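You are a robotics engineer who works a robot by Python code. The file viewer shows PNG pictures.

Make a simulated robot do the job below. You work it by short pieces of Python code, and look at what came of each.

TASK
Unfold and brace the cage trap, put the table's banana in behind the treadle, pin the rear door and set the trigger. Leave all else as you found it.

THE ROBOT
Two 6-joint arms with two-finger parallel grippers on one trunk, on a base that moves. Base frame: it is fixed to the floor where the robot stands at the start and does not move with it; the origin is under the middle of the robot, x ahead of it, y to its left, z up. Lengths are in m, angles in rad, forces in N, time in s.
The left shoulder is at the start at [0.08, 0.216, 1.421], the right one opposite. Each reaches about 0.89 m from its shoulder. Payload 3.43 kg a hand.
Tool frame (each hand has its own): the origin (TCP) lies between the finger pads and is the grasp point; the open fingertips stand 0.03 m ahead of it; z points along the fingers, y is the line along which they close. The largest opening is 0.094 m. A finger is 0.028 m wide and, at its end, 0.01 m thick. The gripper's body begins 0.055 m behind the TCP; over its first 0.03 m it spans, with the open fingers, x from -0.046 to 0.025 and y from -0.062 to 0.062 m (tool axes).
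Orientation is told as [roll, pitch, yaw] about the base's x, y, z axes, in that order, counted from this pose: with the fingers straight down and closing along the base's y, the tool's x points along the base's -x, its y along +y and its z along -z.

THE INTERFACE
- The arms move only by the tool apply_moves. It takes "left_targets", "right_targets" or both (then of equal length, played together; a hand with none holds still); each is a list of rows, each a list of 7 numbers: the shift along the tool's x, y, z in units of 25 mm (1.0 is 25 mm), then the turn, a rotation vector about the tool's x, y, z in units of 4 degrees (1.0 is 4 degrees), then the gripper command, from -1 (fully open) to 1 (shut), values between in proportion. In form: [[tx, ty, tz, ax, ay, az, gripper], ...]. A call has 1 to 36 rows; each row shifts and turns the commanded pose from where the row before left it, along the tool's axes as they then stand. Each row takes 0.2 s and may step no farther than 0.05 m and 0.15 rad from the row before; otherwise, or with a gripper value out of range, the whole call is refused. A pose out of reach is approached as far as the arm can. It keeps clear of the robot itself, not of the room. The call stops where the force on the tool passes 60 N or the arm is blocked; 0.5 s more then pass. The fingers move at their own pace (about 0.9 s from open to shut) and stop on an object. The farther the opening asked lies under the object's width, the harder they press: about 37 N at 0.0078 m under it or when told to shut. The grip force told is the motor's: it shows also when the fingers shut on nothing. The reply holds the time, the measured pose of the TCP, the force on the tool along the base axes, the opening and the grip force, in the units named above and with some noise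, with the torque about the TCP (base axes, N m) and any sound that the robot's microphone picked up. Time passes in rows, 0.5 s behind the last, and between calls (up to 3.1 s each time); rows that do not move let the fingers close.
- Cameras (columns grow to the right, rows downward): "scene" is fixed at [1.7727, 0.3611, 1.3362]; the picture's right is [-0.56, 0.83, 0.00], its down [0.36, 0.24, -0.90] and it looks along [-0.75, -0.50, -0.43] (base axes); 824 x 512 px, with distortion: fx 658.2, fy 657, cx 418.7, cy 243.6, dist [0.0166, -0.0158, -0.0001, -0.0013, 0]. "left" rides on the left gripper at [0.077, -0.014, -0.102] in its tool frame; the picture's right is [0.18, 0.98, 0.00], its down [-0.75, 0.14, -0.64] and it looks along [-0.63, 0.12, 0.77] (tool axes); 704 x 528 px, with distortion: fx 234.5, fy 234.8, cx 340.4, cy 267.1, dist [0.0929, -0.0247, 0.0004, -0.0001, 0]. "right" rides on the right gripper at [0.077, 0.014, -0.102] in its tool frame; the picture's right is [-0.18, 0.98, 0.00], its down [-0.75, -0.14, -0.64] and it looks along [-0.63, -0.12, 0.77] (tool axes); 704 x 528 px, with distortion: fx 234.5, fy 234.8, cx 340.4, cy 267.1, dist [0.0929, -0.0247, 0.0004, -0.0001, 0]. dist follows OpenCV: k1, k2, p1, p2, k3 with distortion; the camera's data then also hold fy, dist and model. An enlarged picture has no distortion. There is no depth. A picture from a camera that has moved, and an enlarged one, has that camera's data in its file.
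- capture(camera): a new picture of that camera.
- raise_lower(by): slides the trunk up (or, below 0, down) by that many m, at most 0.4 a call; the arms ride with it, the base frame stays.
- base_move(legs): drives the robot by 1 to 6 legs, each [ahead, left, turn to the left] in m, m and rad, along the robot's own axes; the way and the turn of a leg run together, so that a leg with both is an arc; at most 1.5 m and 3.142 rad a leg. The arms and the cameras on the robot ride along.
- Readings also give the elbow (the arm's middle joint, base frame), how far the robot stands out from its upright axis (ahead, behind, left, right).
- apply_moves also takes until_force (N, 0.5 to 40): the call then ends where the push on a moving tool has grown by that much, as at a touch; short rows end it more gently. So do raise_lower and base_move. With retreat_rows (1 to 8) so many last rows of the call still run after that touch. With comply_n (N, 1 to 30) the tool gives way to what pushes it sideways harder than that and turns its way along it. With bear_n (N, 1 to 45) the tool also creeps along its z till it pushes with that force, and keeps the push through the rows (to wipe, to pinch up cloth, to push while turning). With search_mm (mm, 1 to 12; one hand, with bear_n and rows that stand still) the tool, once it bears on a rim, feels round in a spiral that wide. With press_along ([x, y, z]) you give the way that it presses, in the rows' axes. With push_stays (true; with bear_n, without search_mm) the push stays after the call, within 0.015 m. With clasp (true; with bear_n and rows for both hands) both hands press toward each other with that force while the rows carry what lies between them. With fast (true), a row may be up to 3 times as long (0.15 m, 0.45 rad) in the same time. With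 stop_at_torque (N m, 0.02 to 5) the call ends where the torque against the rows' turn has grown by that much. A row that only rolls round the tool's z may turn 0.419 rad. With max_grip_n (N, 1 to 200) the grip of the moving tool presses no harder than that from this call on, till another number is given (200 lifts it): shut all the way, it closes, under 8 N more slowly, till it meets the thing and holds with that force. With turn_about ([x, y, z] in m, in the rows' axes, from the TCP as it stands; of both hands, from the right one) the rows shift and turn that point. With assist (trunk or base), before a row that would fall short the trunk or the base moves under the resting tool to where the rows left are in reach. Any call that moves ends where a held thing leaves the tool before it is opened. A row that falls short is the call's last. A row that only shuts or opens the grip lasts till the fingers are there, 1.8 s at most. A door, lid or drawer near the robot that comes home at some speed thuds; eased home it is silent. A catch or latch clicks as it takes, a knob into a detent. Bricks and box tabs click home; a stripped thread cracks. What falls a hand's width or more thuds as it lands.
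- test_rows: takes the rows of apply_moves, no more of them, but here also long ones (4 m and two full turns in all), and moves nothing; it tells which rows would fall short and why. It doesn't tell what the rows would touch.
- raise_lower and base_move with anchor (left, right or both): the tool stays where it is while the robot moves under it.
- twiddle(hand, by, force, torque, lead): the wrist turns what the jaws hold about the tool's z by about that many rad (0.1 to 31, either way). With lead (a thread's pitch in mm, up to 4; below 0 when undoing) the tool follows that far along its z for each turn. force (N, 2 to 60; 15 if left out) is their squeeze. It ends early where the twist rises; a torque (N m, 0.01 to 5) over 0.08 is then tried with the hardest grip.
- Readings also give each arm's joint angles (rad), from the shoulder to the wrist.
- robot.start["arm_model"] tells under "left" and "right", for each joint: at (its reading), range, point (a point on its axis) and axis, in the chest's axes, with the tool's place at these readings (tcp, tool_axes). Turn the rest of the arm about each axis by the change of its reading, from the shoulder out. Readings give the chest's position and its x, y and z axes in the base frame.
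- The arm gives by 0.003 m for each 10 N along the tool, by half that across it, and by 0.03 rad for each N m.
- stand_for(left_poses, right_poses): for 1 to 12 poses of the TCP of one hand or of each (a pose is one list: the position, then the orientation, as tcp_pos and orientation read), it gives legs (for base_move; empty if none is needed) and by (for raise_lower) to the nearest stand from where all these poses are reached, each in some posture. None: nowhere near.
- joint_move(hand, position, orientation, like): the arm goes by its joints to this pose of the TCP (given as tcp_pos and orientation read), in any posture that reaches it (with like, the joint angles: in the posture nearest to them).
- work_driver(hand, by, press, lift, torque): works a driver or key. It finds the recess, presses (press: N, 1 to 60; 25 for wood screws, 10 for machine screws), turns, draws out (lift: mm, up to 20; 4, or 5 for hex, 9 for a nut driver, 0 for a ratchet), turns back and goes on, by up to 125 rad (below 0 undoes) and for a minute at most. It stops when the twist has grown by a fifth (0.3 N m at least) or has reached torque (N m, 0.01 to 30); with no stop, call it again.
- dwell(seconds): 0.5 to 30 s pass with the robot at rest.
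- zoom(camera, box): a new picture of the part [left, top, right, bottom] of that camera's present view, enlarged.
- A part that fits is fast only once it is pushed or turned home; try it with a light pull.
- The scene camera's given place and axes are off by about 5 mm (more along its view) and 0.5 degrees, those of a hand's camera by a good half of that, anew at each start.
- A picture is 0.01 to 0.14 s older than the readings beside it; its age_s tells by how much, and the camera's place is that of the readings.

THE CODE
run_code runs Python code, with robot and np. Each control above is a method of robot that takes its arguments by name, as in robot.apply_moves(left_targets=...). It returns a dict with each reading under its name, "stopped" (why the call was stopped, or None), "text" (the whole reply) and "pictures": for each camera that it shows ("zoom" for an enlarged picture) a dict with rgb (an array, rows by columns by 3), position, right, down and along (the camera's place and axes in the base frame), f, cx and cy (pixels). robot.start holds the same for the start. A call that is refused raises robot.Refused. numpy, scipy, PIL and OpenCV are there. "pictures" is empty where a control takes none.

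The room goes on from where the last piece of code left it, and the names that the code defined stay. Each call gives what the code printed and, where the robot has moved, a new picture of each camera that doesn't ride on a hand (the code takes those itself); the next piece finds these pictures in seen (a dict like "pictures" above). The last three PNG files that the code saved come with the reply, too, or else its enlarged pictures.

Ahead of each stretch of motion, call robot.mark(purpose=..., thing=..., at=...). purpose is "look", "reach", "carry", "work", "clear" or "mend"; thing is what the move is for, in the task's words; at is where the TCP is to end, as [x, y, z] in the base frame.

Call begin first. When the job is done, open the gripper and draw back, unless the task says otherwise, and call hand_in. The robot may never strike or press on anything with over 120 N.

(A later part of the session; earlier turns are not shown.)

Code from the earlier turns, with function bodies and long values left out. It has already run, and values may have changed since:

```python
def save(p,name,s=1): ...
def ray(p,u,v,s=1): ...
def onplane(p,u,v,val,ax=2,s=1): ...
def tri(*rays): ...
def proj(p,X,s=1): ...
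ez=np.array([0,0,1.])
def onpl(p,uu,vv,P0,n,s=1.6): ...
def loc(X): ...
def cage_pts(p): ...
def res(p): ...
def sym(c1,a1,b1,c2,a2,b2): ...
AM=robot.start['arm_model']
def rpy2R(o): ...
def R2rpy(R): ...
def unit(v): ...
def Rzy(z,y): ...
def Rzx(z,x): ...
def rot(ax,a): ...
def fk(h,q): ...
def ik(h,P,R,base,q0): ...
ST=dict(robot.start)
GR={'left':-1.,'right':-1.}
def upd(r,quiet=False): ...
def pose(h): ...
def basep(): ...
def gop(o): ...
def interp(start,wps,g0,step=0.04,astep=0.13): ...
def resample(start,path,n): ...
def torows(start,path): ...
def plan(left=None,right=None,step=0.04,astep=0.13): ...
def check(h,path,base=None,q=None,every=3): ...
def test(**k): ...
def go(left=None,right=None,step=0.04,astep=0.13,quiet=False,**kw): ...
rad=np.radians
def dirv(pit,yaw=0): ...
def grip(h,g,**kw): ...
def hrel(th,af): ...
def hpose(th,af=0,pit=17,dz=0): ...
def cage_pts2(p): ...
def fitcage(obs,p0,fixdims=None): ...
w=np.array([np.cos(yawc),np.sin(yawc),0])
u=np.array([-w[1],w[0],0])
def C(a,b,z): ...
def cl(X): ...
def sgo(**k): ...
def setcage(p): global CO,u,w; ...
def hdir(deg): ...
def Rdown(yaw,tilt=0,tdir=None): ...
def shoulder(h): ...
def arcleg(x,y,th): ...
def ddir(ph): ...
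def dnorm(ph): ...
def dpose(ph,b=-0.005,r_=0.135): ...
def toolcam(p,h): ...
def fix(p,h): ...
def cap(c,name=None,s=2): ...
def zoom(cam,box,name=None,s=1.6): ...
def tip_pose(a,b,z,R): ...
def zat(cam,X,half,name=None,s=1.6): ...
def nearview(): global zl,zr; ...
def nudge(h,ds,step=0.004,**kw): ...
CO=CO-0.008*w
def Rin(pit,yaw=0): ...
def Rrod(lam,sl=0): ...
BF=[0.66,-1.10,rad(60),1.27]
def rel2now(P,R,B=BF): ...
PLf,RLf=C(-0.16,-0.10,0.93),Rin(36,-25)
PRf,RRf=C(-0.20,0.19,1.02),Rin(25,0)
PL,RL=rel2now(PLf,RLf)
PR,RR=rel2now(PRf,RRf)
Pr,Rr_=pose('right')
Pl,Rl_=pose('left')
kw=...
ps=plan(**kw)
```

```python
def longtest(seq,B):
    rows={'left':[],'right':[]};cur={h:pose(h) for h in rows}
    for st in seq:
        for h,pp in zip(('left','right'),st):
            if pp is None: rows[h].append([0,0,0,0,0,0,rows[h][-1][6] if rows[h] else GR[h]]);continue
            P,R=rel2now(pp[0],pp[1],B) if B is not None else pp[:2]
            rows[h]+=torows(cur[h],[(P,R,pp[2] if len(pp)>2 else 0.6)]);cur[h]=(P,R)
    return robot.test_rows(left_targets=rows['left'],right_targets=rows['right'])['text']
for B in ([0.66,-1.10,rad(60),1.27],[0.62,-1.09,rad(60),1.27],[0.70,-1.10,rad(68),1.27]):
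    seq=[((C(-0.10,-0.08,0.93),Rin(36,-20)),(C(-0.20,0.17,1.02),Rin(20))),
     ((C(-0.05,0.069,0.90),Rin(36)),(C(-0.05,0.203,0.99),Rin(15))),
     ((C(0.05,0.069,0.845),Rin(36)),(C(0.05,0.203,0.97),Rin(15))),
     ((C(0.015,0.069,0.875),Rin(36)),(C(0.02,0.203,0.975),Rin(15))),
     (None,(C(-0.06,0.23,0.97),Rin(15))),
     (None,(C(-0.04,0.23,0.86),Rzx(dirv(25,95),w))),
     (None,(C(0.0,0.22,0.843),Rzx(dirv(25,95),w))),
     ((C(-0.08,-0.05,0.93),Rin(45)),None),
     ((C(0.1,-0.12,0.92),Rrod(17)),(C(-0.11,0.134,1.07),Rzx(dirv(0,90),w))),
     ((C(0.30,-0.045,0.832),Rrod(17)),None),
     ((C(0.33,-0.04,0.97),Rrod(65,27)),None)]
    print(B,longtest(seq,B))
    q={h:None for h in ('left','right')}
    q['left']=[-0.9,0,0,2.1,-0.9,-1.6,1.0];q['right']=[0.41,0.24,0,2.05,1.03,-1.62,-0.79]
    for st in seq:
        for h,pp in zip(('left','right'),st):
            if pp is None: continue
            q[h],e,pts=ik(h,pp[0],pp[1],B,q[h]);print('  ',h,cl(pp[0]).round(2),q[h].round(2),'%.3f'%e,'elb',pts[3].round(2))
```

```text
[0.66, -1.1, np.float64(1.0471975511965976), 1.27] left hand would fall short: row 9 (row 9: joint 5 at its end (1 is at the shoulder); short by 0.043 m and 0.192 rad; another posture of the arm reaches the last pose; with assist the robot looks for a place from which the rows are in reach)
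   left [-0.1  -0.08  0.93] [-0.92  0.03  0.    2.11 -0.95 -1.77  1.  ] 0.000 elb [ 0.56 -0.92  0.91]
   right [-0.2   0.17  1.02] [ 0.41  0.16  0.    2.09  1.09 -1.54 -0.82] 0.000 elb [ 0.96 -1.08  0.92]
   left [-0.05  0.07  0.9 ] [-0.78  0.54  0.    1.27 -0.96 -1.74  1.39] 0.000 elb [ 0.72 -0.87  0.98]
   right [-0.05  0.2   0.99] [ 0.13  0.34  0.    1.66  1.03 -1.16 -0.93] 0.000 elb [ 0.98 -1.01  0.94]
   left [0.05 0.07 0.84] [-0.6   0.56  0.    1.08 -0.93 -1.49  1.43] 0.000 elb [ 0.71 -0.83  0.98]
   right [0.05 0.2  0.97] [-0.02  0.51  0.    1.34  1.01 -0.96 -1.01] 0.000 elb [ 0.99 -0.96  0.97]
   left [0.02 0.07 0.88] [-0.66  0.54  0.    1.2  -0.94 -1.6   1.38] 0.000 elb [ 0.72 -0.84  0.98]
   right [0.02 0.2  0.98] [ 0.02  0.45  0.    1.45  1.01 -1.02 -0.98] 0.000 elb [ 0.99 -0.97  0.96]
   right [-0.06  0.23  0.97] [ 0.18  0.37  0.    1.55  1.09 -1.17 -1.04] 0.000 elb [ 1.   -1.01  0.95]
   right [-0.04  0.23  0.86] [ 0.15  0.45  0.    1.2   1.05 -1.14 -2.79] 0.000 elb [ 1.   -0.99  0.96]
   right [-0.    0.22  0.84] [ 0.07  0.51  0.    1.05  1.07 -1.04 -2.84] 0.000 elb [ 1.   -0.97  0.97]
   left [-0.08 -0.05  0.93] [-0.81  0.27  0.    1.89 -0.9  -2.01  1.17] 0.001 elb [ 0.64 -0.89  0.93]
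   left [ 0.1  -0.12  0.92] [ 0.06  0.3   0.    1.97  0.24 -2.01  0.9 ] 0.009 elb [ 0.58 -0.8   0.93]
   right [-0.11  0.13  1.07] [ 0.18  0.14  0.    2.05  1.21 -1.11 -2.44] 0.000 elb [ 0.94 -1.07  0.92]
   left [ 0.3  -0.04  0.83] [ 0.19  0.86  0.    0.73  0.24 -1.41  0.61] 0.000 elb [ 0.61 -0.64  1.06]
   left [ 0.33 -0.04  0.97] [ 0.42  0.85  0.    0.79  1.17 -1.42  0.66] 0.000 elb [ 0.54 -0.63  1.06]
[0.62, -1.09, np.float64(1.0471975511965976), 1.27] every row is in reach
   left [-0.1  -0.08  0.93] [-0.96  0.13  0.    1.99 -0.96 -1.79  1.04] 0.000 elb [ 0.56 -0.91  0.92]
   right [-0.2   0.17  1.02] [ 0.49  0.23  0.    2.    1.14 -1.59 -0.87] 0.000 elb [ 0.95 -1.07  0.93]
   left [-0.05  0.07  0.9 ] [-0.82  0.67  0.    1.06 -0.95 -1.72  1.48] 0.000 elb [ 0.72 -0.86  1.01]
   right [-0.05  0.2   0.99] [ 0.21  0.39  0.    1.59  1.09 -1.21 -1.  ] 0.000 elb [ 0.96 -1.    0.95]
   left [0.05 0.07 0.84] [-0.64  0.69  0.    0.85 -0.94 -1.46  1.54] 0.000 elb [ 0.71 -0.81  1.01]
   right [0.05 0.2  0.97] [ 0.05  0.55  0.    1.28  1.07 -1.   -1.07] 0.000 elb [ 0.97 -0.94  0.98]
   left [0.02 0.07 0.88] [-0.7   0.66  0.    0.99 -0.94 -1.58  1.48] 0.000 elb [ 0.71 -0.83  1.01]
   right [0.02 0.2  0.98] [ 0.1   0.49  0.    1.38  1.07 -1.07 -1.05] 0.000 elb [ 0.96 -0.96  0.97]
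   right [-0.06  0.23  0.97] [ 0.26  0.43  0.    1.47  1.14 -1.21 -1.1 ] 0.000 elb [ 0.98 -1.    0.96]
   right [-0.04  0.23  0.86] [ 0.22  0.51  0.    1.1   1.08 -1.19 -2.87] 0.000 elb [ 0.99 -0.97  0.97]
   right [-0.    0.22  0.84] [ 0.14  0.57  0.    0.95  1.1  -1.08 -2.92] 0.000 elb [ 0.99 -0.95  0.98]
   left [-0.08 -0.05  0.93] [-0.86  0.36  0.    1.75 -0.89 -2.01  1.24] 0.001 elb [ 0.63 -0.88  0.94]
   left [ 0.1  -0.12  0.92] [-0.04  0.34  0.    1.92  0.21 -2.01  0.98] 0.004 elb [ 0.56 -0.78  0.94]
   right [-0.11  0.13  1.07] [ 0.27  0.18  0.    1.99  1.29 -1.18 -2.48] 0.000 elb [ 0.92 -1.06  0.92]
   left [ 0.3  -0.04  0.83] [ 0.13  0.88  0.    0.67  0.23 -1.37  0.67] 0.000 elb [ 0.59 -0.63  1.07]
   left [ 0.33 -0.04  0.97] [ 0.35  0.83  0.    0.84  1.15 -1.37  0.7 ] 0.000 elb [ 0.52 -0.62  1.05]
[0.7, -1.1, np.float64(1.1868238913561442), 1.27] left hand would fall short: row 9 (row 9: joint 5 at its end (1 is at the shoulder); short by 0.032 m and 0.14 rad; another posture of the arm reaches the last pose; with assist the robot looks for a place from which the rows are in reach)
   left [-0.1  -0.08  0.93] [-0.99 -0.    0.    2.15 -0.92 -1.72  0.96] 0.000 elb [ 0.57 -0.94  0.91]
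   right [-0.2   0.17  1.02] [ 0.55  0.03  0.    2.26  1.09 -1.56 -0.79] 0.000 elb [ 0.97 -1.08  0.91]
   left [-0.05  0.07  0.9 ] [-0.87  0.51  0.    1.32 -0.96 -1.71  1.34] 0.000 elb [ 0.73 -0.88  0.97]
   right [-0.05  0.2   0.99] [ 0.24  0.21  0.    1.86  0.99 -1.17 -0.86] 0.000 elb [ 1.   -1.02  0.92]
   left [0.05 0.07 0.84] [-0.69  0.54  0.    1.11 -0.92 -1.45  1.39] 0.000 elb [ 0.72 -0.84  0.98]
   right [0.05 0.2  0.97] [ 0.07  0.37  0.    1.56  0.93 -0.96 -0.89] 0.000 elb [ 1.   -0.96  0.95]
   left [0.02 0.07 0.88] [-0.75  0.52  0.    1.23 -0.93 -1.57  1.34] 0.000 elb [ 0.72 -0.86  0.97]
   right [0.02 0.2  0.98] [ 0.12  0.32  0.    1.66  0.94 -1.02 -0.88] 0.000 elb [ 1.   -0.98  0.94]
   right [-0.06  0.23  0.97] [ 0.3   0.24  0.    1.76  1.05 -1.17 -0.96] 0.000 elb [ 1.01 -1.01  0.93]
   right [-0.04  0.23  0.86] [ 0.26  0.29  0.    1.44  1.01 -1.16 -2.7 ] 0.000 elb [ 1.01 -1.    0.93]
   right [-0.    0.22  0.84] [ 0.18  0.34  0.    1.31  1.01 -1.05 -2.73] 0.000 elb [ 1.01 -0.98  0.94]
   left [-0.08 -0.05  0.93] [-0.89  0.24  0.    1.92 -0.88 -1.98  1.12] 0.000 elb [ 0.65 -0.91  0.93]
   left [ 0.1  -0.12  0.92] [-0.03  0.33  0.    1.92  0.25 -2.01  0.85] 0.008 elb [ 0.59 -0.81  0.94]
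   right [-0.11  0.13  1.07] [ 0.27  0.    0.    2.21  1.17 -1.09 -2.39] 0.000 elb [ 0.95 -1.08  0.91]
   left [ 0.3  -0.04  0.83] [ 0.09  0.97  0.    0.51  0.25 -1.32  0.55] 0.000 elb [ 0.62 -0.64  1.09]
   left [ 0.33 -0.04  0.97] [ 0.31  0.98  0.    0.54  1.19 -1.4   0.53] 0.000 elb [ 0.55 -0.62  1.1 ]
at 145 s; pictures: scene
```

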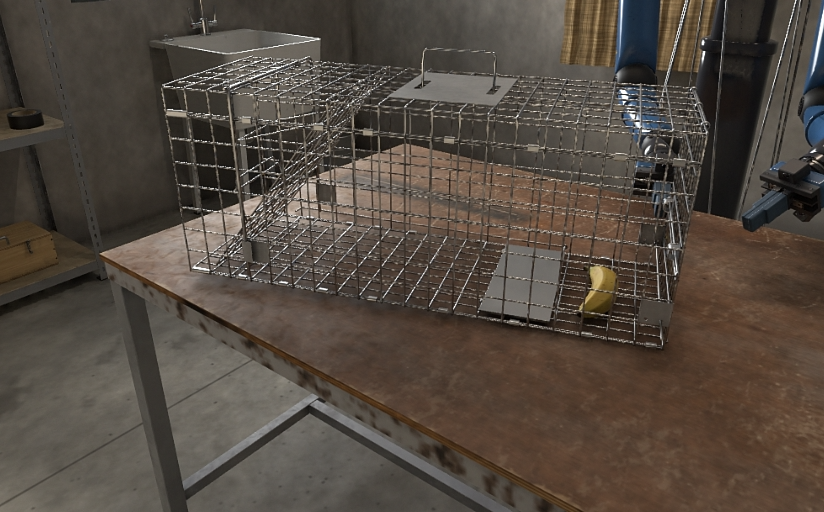

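```python
BF=[0.635,-1.09,rad(60),1.27]
PLf,RLf=C(-0.10,-0.07,0.92),Rin(36,-20)
PRf,RRf=C(-0.19,0.18,1.00),Rin(22,0)
PL,RL=rel2now(PLf,RLf,BF);PR,RR=rel2now(PRf,RRf,BF);print(PL,PR)
Pr,Rr_=pose('right');Pl,Rl_=pose('left')
kw=dict(left=[(Pl-0.04*Rl_[:,2],Rl_,None),(PL,RL,gop(0.016))],right=[(Pr-0.05*w+0.005*ez,Rr_,None,0.02),(PR,RR,gop(0.03))])
robot.mark(purpose='clear',thing='rear door pin',at=PR.tolist())
r=sgo(**kw)
# sweep of the drive
b=basep();rel={h:rot(ez,-b[2])@(pose(h)[0]-[b[0],b[1],0]) for h in ('left','right')}
x0,y0=-0.14,-0.88;t=BF[2];d=np.array([BF[0]-x0,BF[1]-y0,0]);v=rot(ez,-t/2)@d*(t/2)/np.sin(t/2)
for s in np.linspace(0.001,1,9):
    pb=np.array([x0,y0,0])+rot(ez,s*t/2)@(v*s)*np.sin(s*t/2)/(s*t/2)
    print(pb.round(2),[cl(pb+rot(ez,s*t)@rel[h]).round(2) for h in rel])
z=zat('scene',C(0.74,0.05,0.90),70,'s1.png')
```

```text
[0.4381 0.0619 1.0004] [ 0.5602 -0.1741  1.0804]
stopped: None | base [-0.0022, 0.0712, 0.0] chest z 1.3504
  left [0.4364, 0.0583, 0.9979] [-0.008, -0.946, 0.472] F [0.3, -0.2, 0.2] T [0.02, -0.03, 0.0] open 0.016 0.0 q [-0.963, 0.101, 0.0, 1.984, -0.956, -1.756, 1.073] elb [0.1204, 0.2259, 0.9937]
  right [0.5592, -0.1781, 1.0797] [-0.008, -1.191, 0.823] F [0.4, 0.7, 0.4] T [-0.01, -0.04, -0.02] open 0.03 0.1 q [0.456, 0.204, 0.0, 1.979, 1.089, -1.559, -0.899] elb [0.1744, -0.1932, 1.0072]
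  >> left joints allow a turn about the tool's z of: [4.014, -1.92]
  >> right joints allow a turn about the tool's z of: [3.84, -2.094]
[-0.14 -0.88  0.  ] [array([-0.11, -0.66,  1.  ]), array([-0.37, -0.61,  1.08])]
[-0.06 -0.95  0.  ] [array([-0.14, -0.59,  1.  ]), array([-0.39, -0.51,  1.08])]
[ 0.03 -1.01  0.  ] [array([-0.17, -0.52,  1.  ]), array([-0.41, -0.4 ,  1.08])]
[ 0.12 -1.05  0.  ] [array([-0.18, -0.44,  1.  ]), array([-0.4 , -0.3 ,  1.08])]
[ 0.22 -1.09  0.  ] [array([-0.18, -0.37,  1.  ]), array([-0.39, -0.19,  1.08])]
[ 0.32 -1.11  0.  ] [array([-0.18, -0.29,  1.  ]), array([-0.36, -0.09,  1.08])]
[ 0.43 -1.12  0.  ] [array([-0.16, -0.21,  1.  ]), array([-0.32,  0.01,  1.08])]
[ 0.53 -1.11  0.  ] [array([-0.14, -0.14,  1.  ]), array([-0.26,  0.1 ,  1.08])]
[ 0.64 -1.09  0.  ] [array([-0.1 , -0.07,  1.  ]), array([-0.19,  0.18,  1.08])]
at 149 s; pictures: scene, s1.png
```

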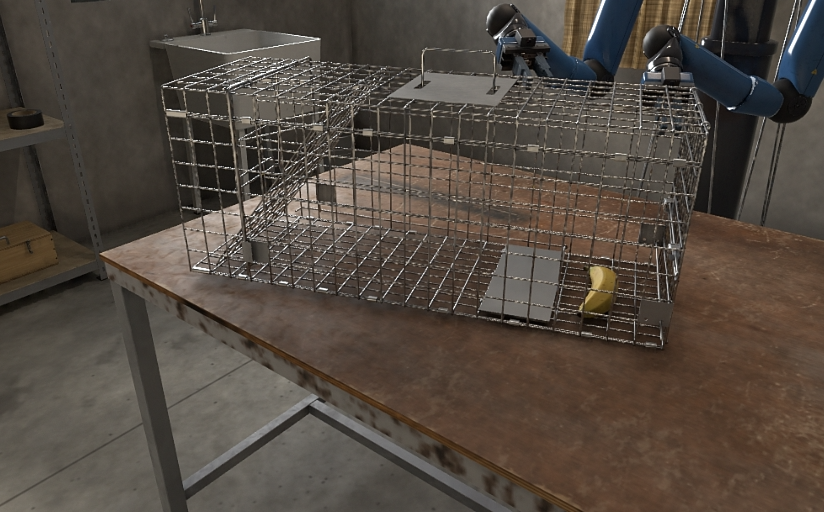

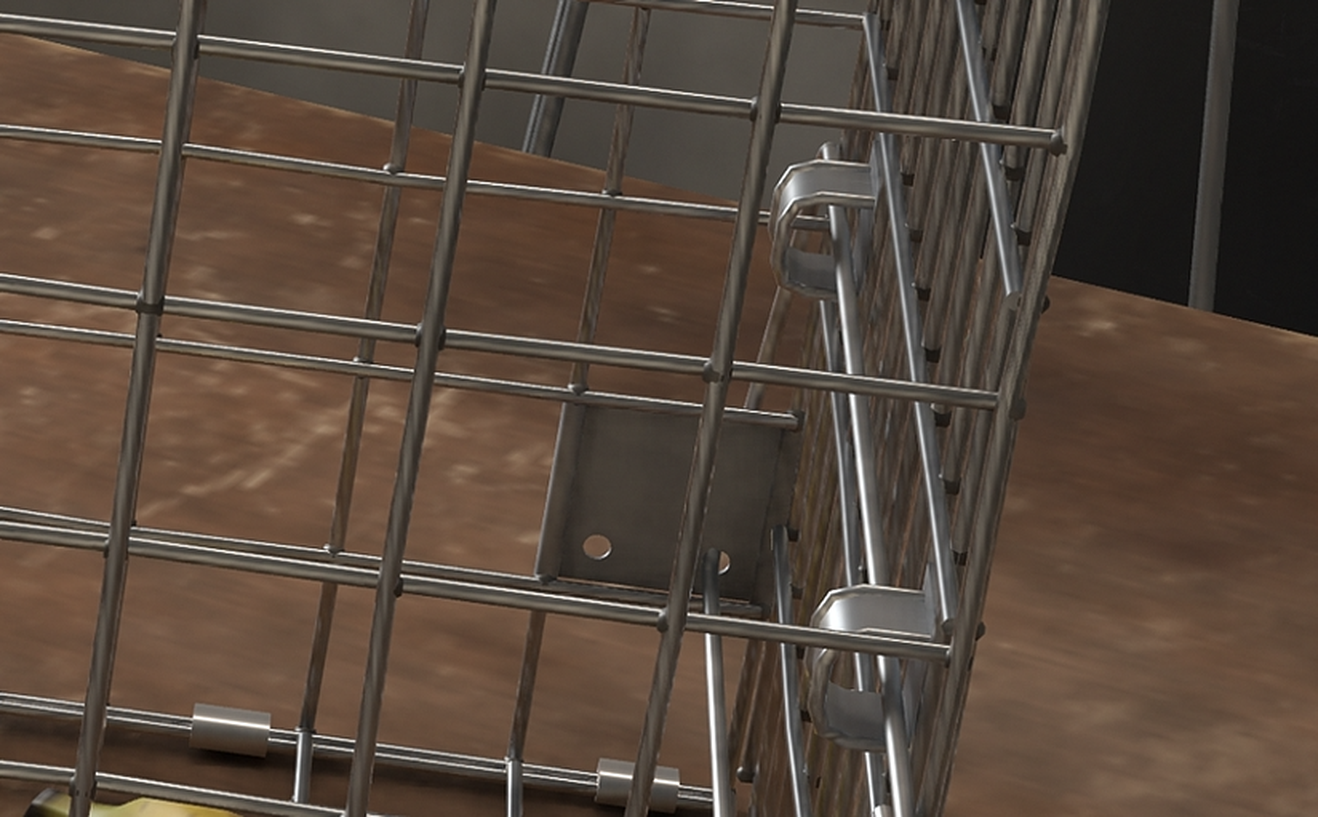

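```python
robot.mark(purpose='reach',thing='front door of the cage trap',at=PLf.tolist())
l1=arcleg(x0,y0,0.0)
r=upd(robot.base_move(legs=[l1,[float(v[0]),float(v[1]),float(t)]]))
pL0=cap('left','l.png');pR0=cap('right','r.png')
```

```text
stopped: None | base [0.637, -1.0547, 1.057] chest z 1.35
  left [0.865, -0.6788, 0.9986] [-0.005, -0.945, 1.527] F [1.1, -0.7, -0.5] T [0.0, 0.01, -0.04] open 0.016 0.0 q [-0.963, 0.099, 0.0, 1.986, -0.956, -1.756, 1.072] elb [0.5634, -0.8753, 0.9941]
  right [1.132, -0.6882, 1.0791] [-0.004, -1.191, 1.878] F [0.1, 0.3, 0.4] T [0.01, -0.02, -0.02] open 0.03 0.0 q [0.454, 0.204, 0.0, 1.977, 1.089, -1.557, -0.899] elb [0.958, -1.0298, 1.0018]
  >> cut short: leg 2
at 160 s; pictures: scene, l.png, r.png
```

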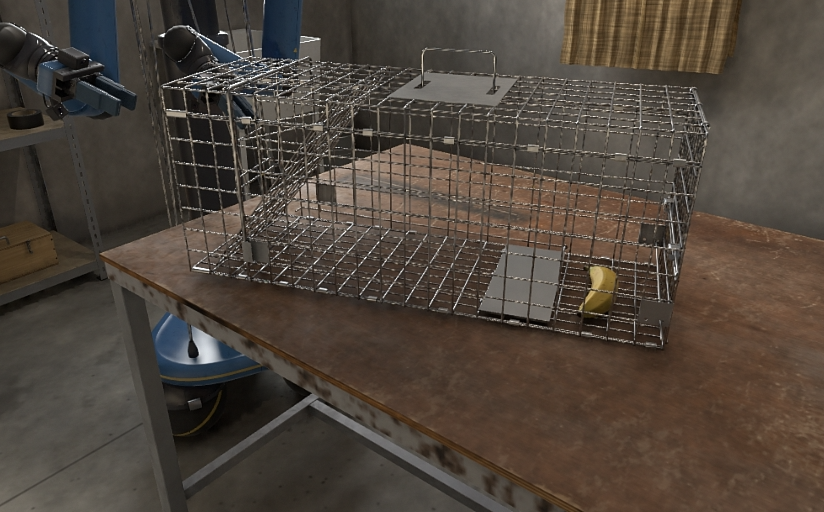

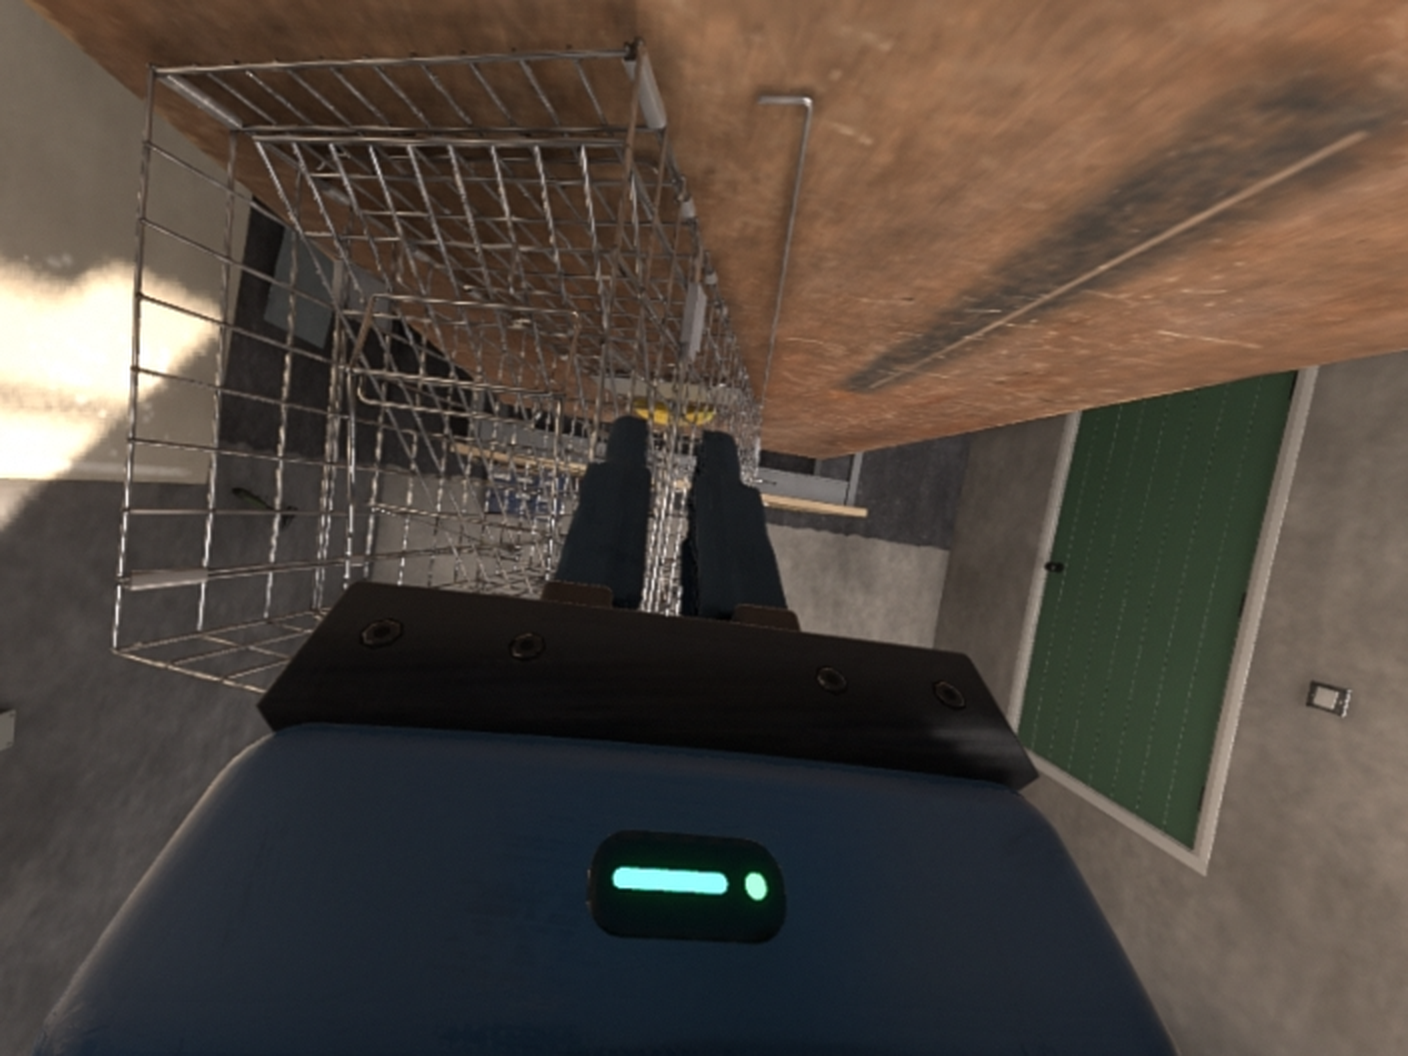

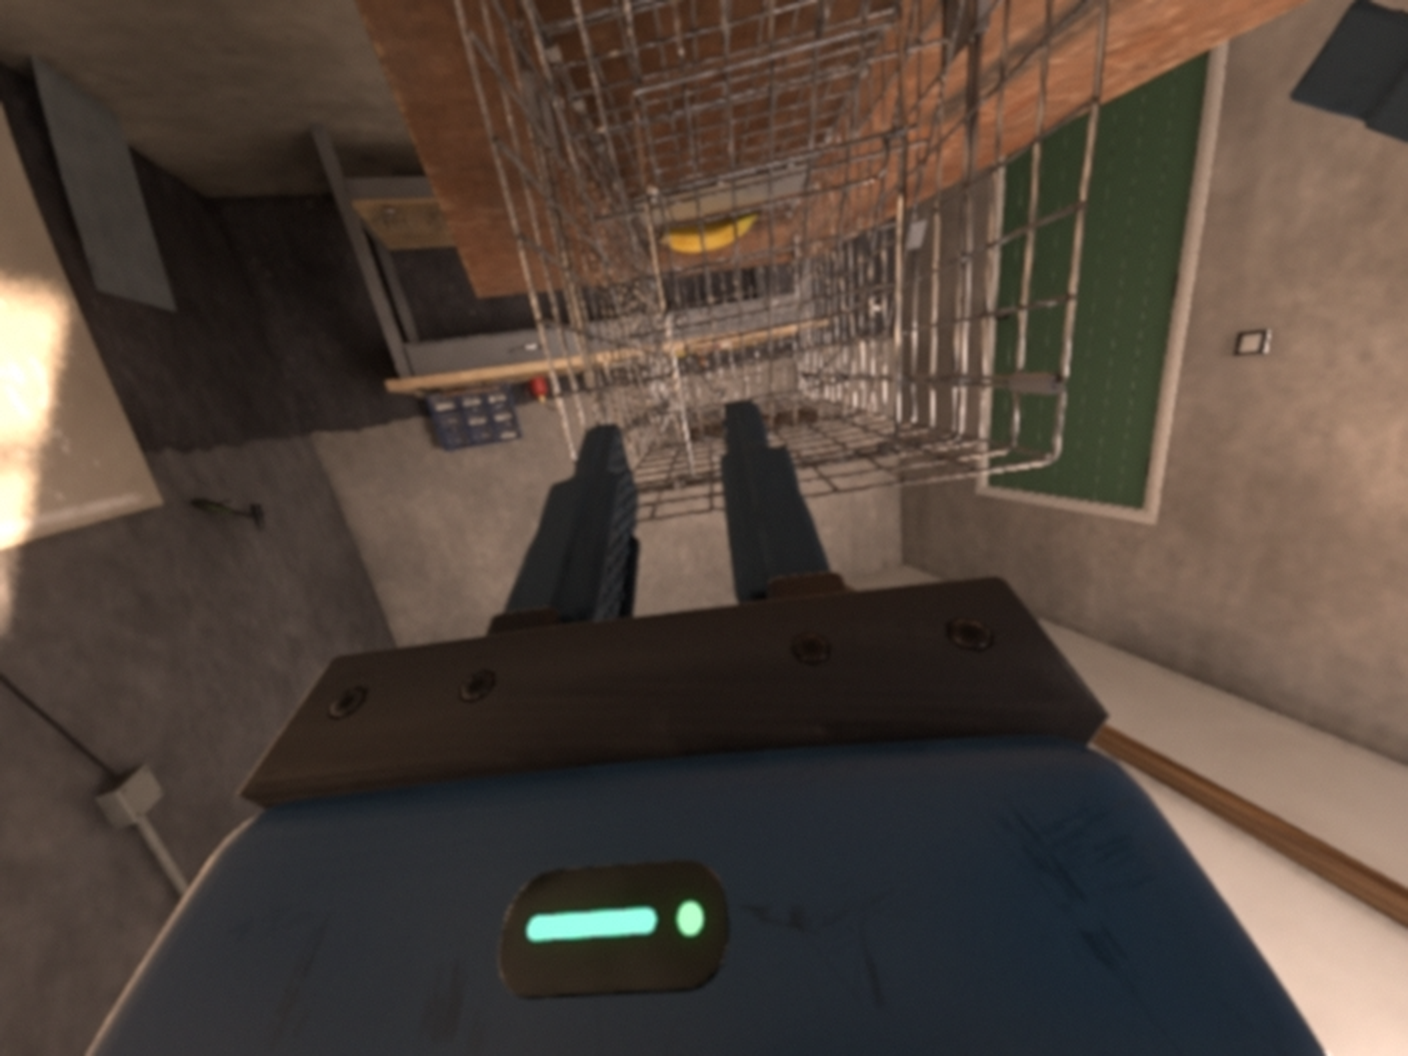

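```python
print(r['text'])
zl1=zoom('left',[60,10,340,220],'l.png',2)
zr1=zoom('right',[280,0,560,210],'r.png',2)
zs=zoom('scene',[120,280,440,480],'s1.png')
```

```text
clock: 159.9
left_tcp_pos: [0.865, -0.6788, 0.9986]
left_orientation: [-0.005, -0.945, 1.527]
left_wrist_force: [1.1, -0.7, -0.5]
left_ft_torque: [0.0, 0.01, -0.04]
left_opening: 0.016
left_gripper_force: 0.0
left_joint angles: [-0.963, 0.099, 0.0, 1.986, -0.956, -1.756, 1.072]
left_elbow: [0.5634, -0.8753, 0.9941]
right_tcp_pos: [1.132, -0.6882, 1.0791]
right_orientation: [-0.004, -1.191, 1.878]
right_wrist_force: [0.1, 0.3, 0.4]
right_ft_torque: [0.01, -0.02, -0.02]
right_opening: 0.03
right_gripper_force: 0.0
right_joint angles: [0.454, 0.204, 0.0, 1.977, 1.089, -1.557, -0.899]
right_elbow: [0.958, -1.0298, 1.0018]
trunk travel left (down, up): [-0.683, 0.157]
robot x, y, heading: [0.637, -1.0547, 1.057]
stands out: [0.604, 0.401, 0.369, 0.452]
chest position: [0.64, -1.0556, 1.35]
chest axes: [[0.4895, 0.872, -0.0008], [-0.872, 0.4895, 0.0005], [0.0008, 0.0004, 1.0]]
cut short: leg 2
at 160 s; pictures: l.png, r.png, s1.png
```

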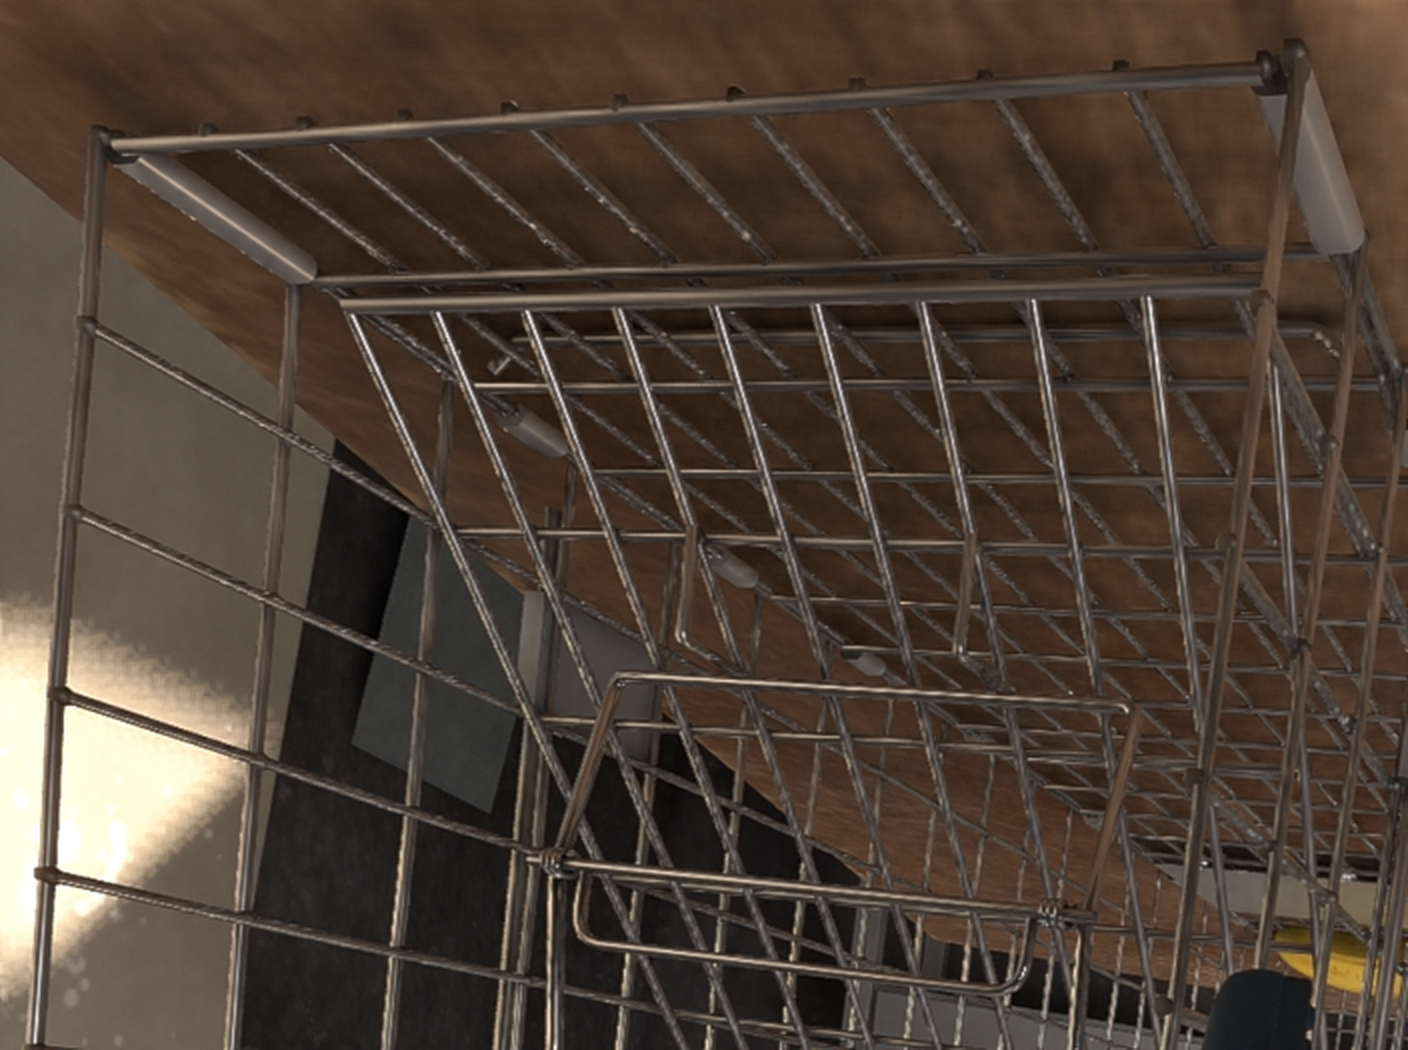

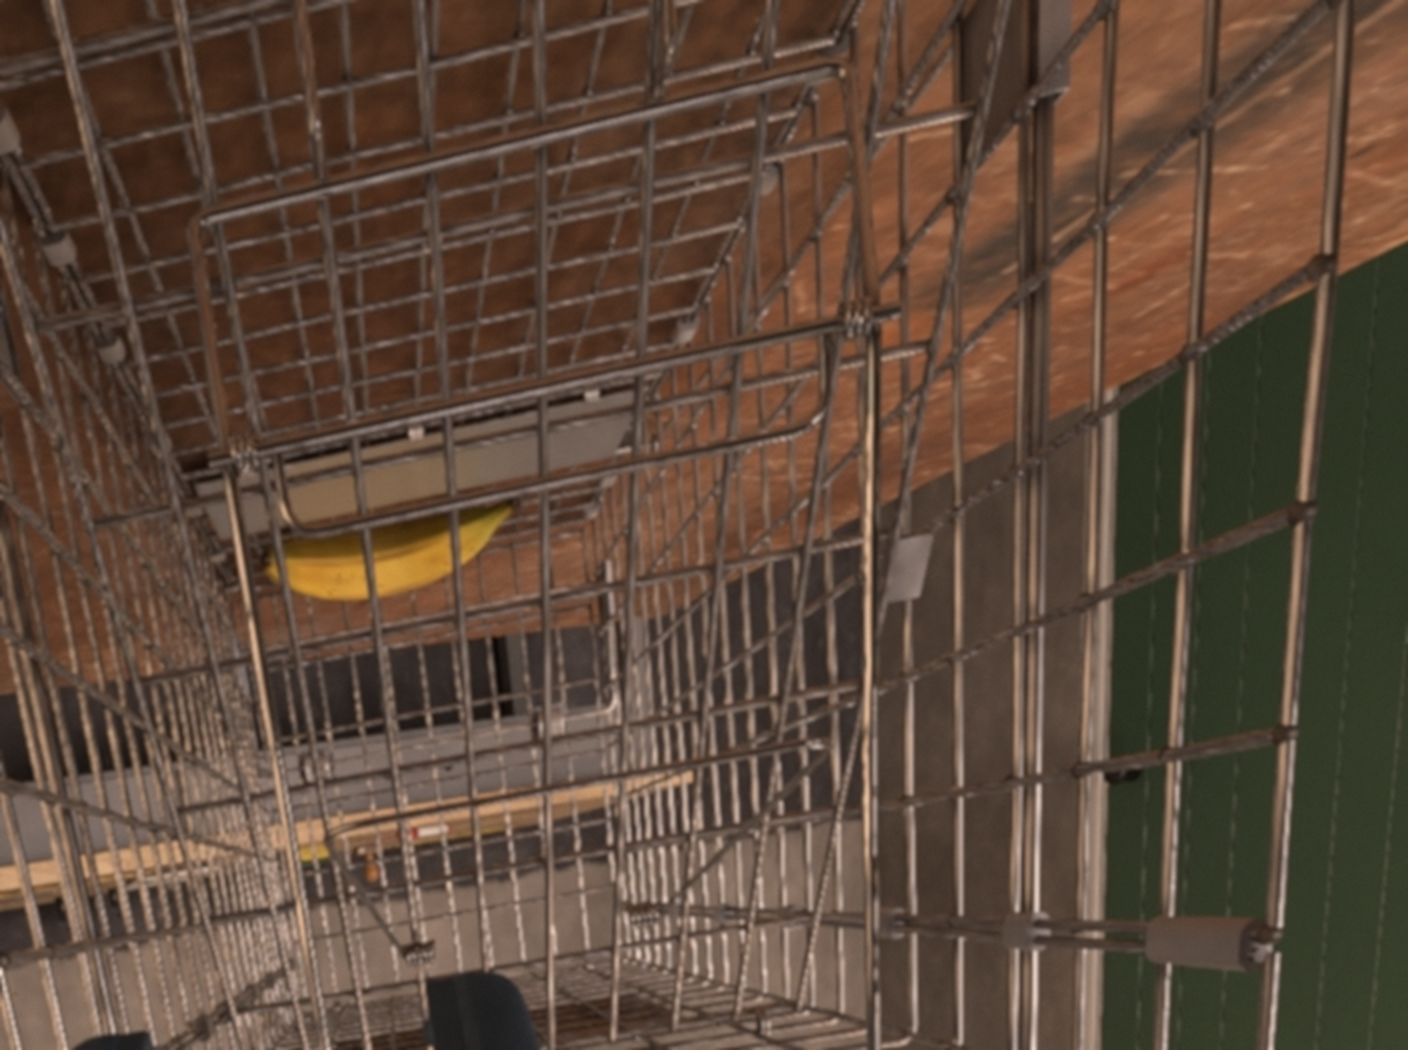

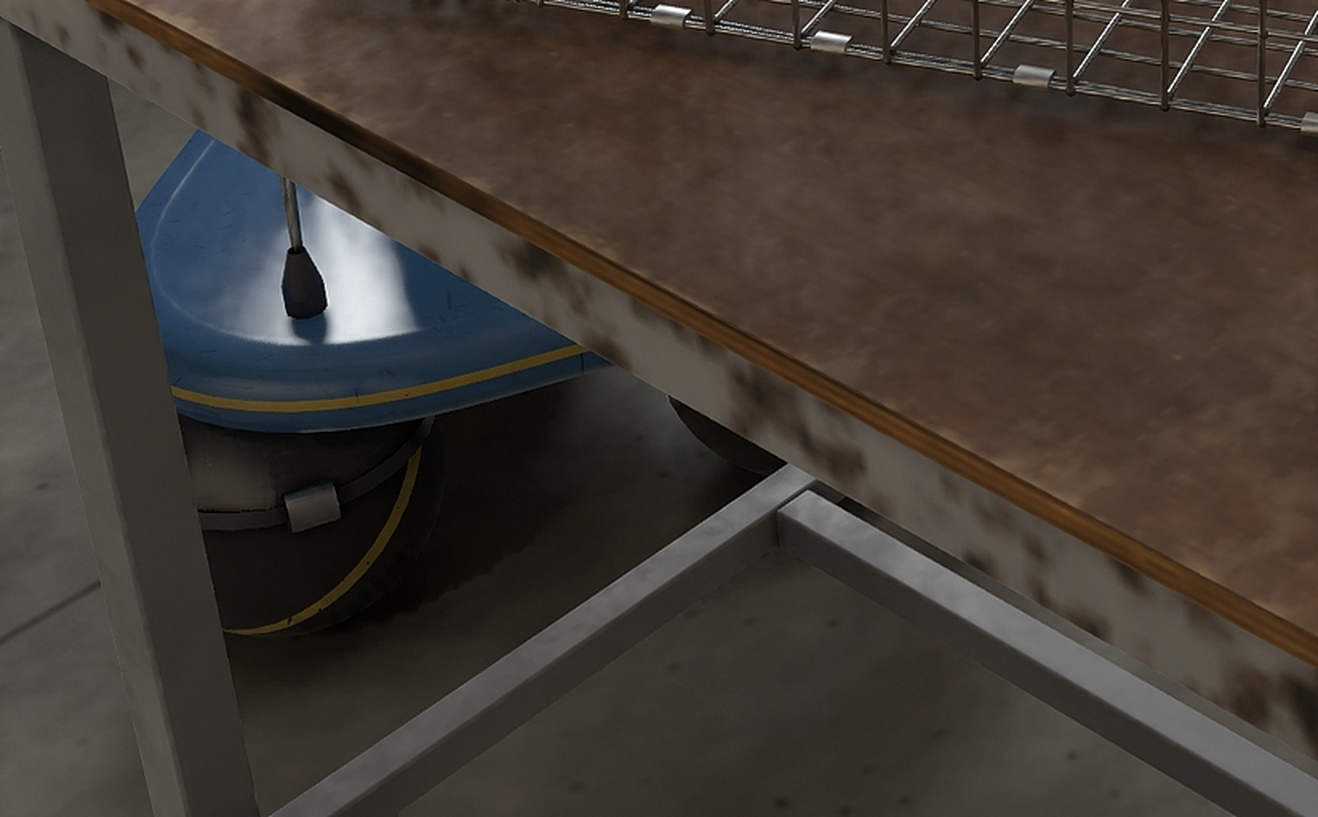

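```python
pts={'tipN':((1135,708),(845,70)),'tipF':((618,681),(198,222)),'cbN':((1087,917),(873,318)),'cbF':((555,862),(228,466)),'uN':((1025,985),(822,420)),'uF':((582,938),(293,528)),'stopF':((683,640),(316,133)),'stopN':((963,657),(660,70))}
for k,(a,b) in pts.items():
    X,e=tri(ray(zl1,*a,2),ray(zr1,*b,2));print(k,cl(X).round(4),e)
# front corners on a=0 plane
for nm,uv in {'NB':(1296,55),'FB':(100,140),'N1':(1262,298),'N2':(1226,543),'N3':(1195,777),'F1':(88,326),'F2':(73,513),'F3':(60,696),'F4':(46,875)}.items():
    print(nm,cl(onpl(zl1,*uv,C(0,0,0),u,2)).round(4))
for nm,uv in {'N3':(1338,3),'N4':(1324,265),'N5':(1305,511),'N6':(1288,733),'N7':(1270,942)}.items():
    print(nm,cl(onpl(zr1,*uv,C(0,0,0),u,2)).round(4))
zs=zat('scene',C(0.07,0.15,0.90),70,'s1.png')
zl2=zoom('left',[160,120,320,240],'l.png',2)
zr2=zoom('right',[420,130,560,235],'r.png',2)
```

```text
tipN [0.0809 0.0551 0.8897] [0.0008, 0.0008]
tipF [0.0802 0.2014 0.8901] [0.0008, 0.0008]
cbN [0.0706 0.0545 0.9404] [0.0005, 0.0005]
cbF [0.0702 0.2032 0.941 ] [0.0005, 0.0005]
uN [0.0693 0.0669 0.9578] [0.0009, 0.0009]
uF [0.0676 0.19   0.9584] [0.0007, 0.0007]
stopF [0.0696 0.1718 0.8838] [0.0002, 0.0002]
stopN [0.0735 0.0964 0.8842] [0.0015, 0.0015]
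NB [-0.     -0.0001  0.8181]
FB [0.     0.2565 0.821 ]
N1 [-0.     -0.0001  0.8549]
N2 [0.     0.0001 0.8928]
N3 [-0.     -0.0002  0.93  ]
F1 [-0.      0.2556  0.8574]
F2 [-0.      0.2555  0.8946]
F3 [0.     0.2549 0.9317]
F4 [-0.      0.2546  0.9687]
N3 [0.     0.0052 0.9339]
N4 [0.     0.0048 0.97  ]
N5 [0.     0.0054 1.0074]
N6 [0.     0.006  1.0448]
N7 [0.     0.0069 1.0834]
at 160 s; pictures: s1.png, l.png, r.png
```

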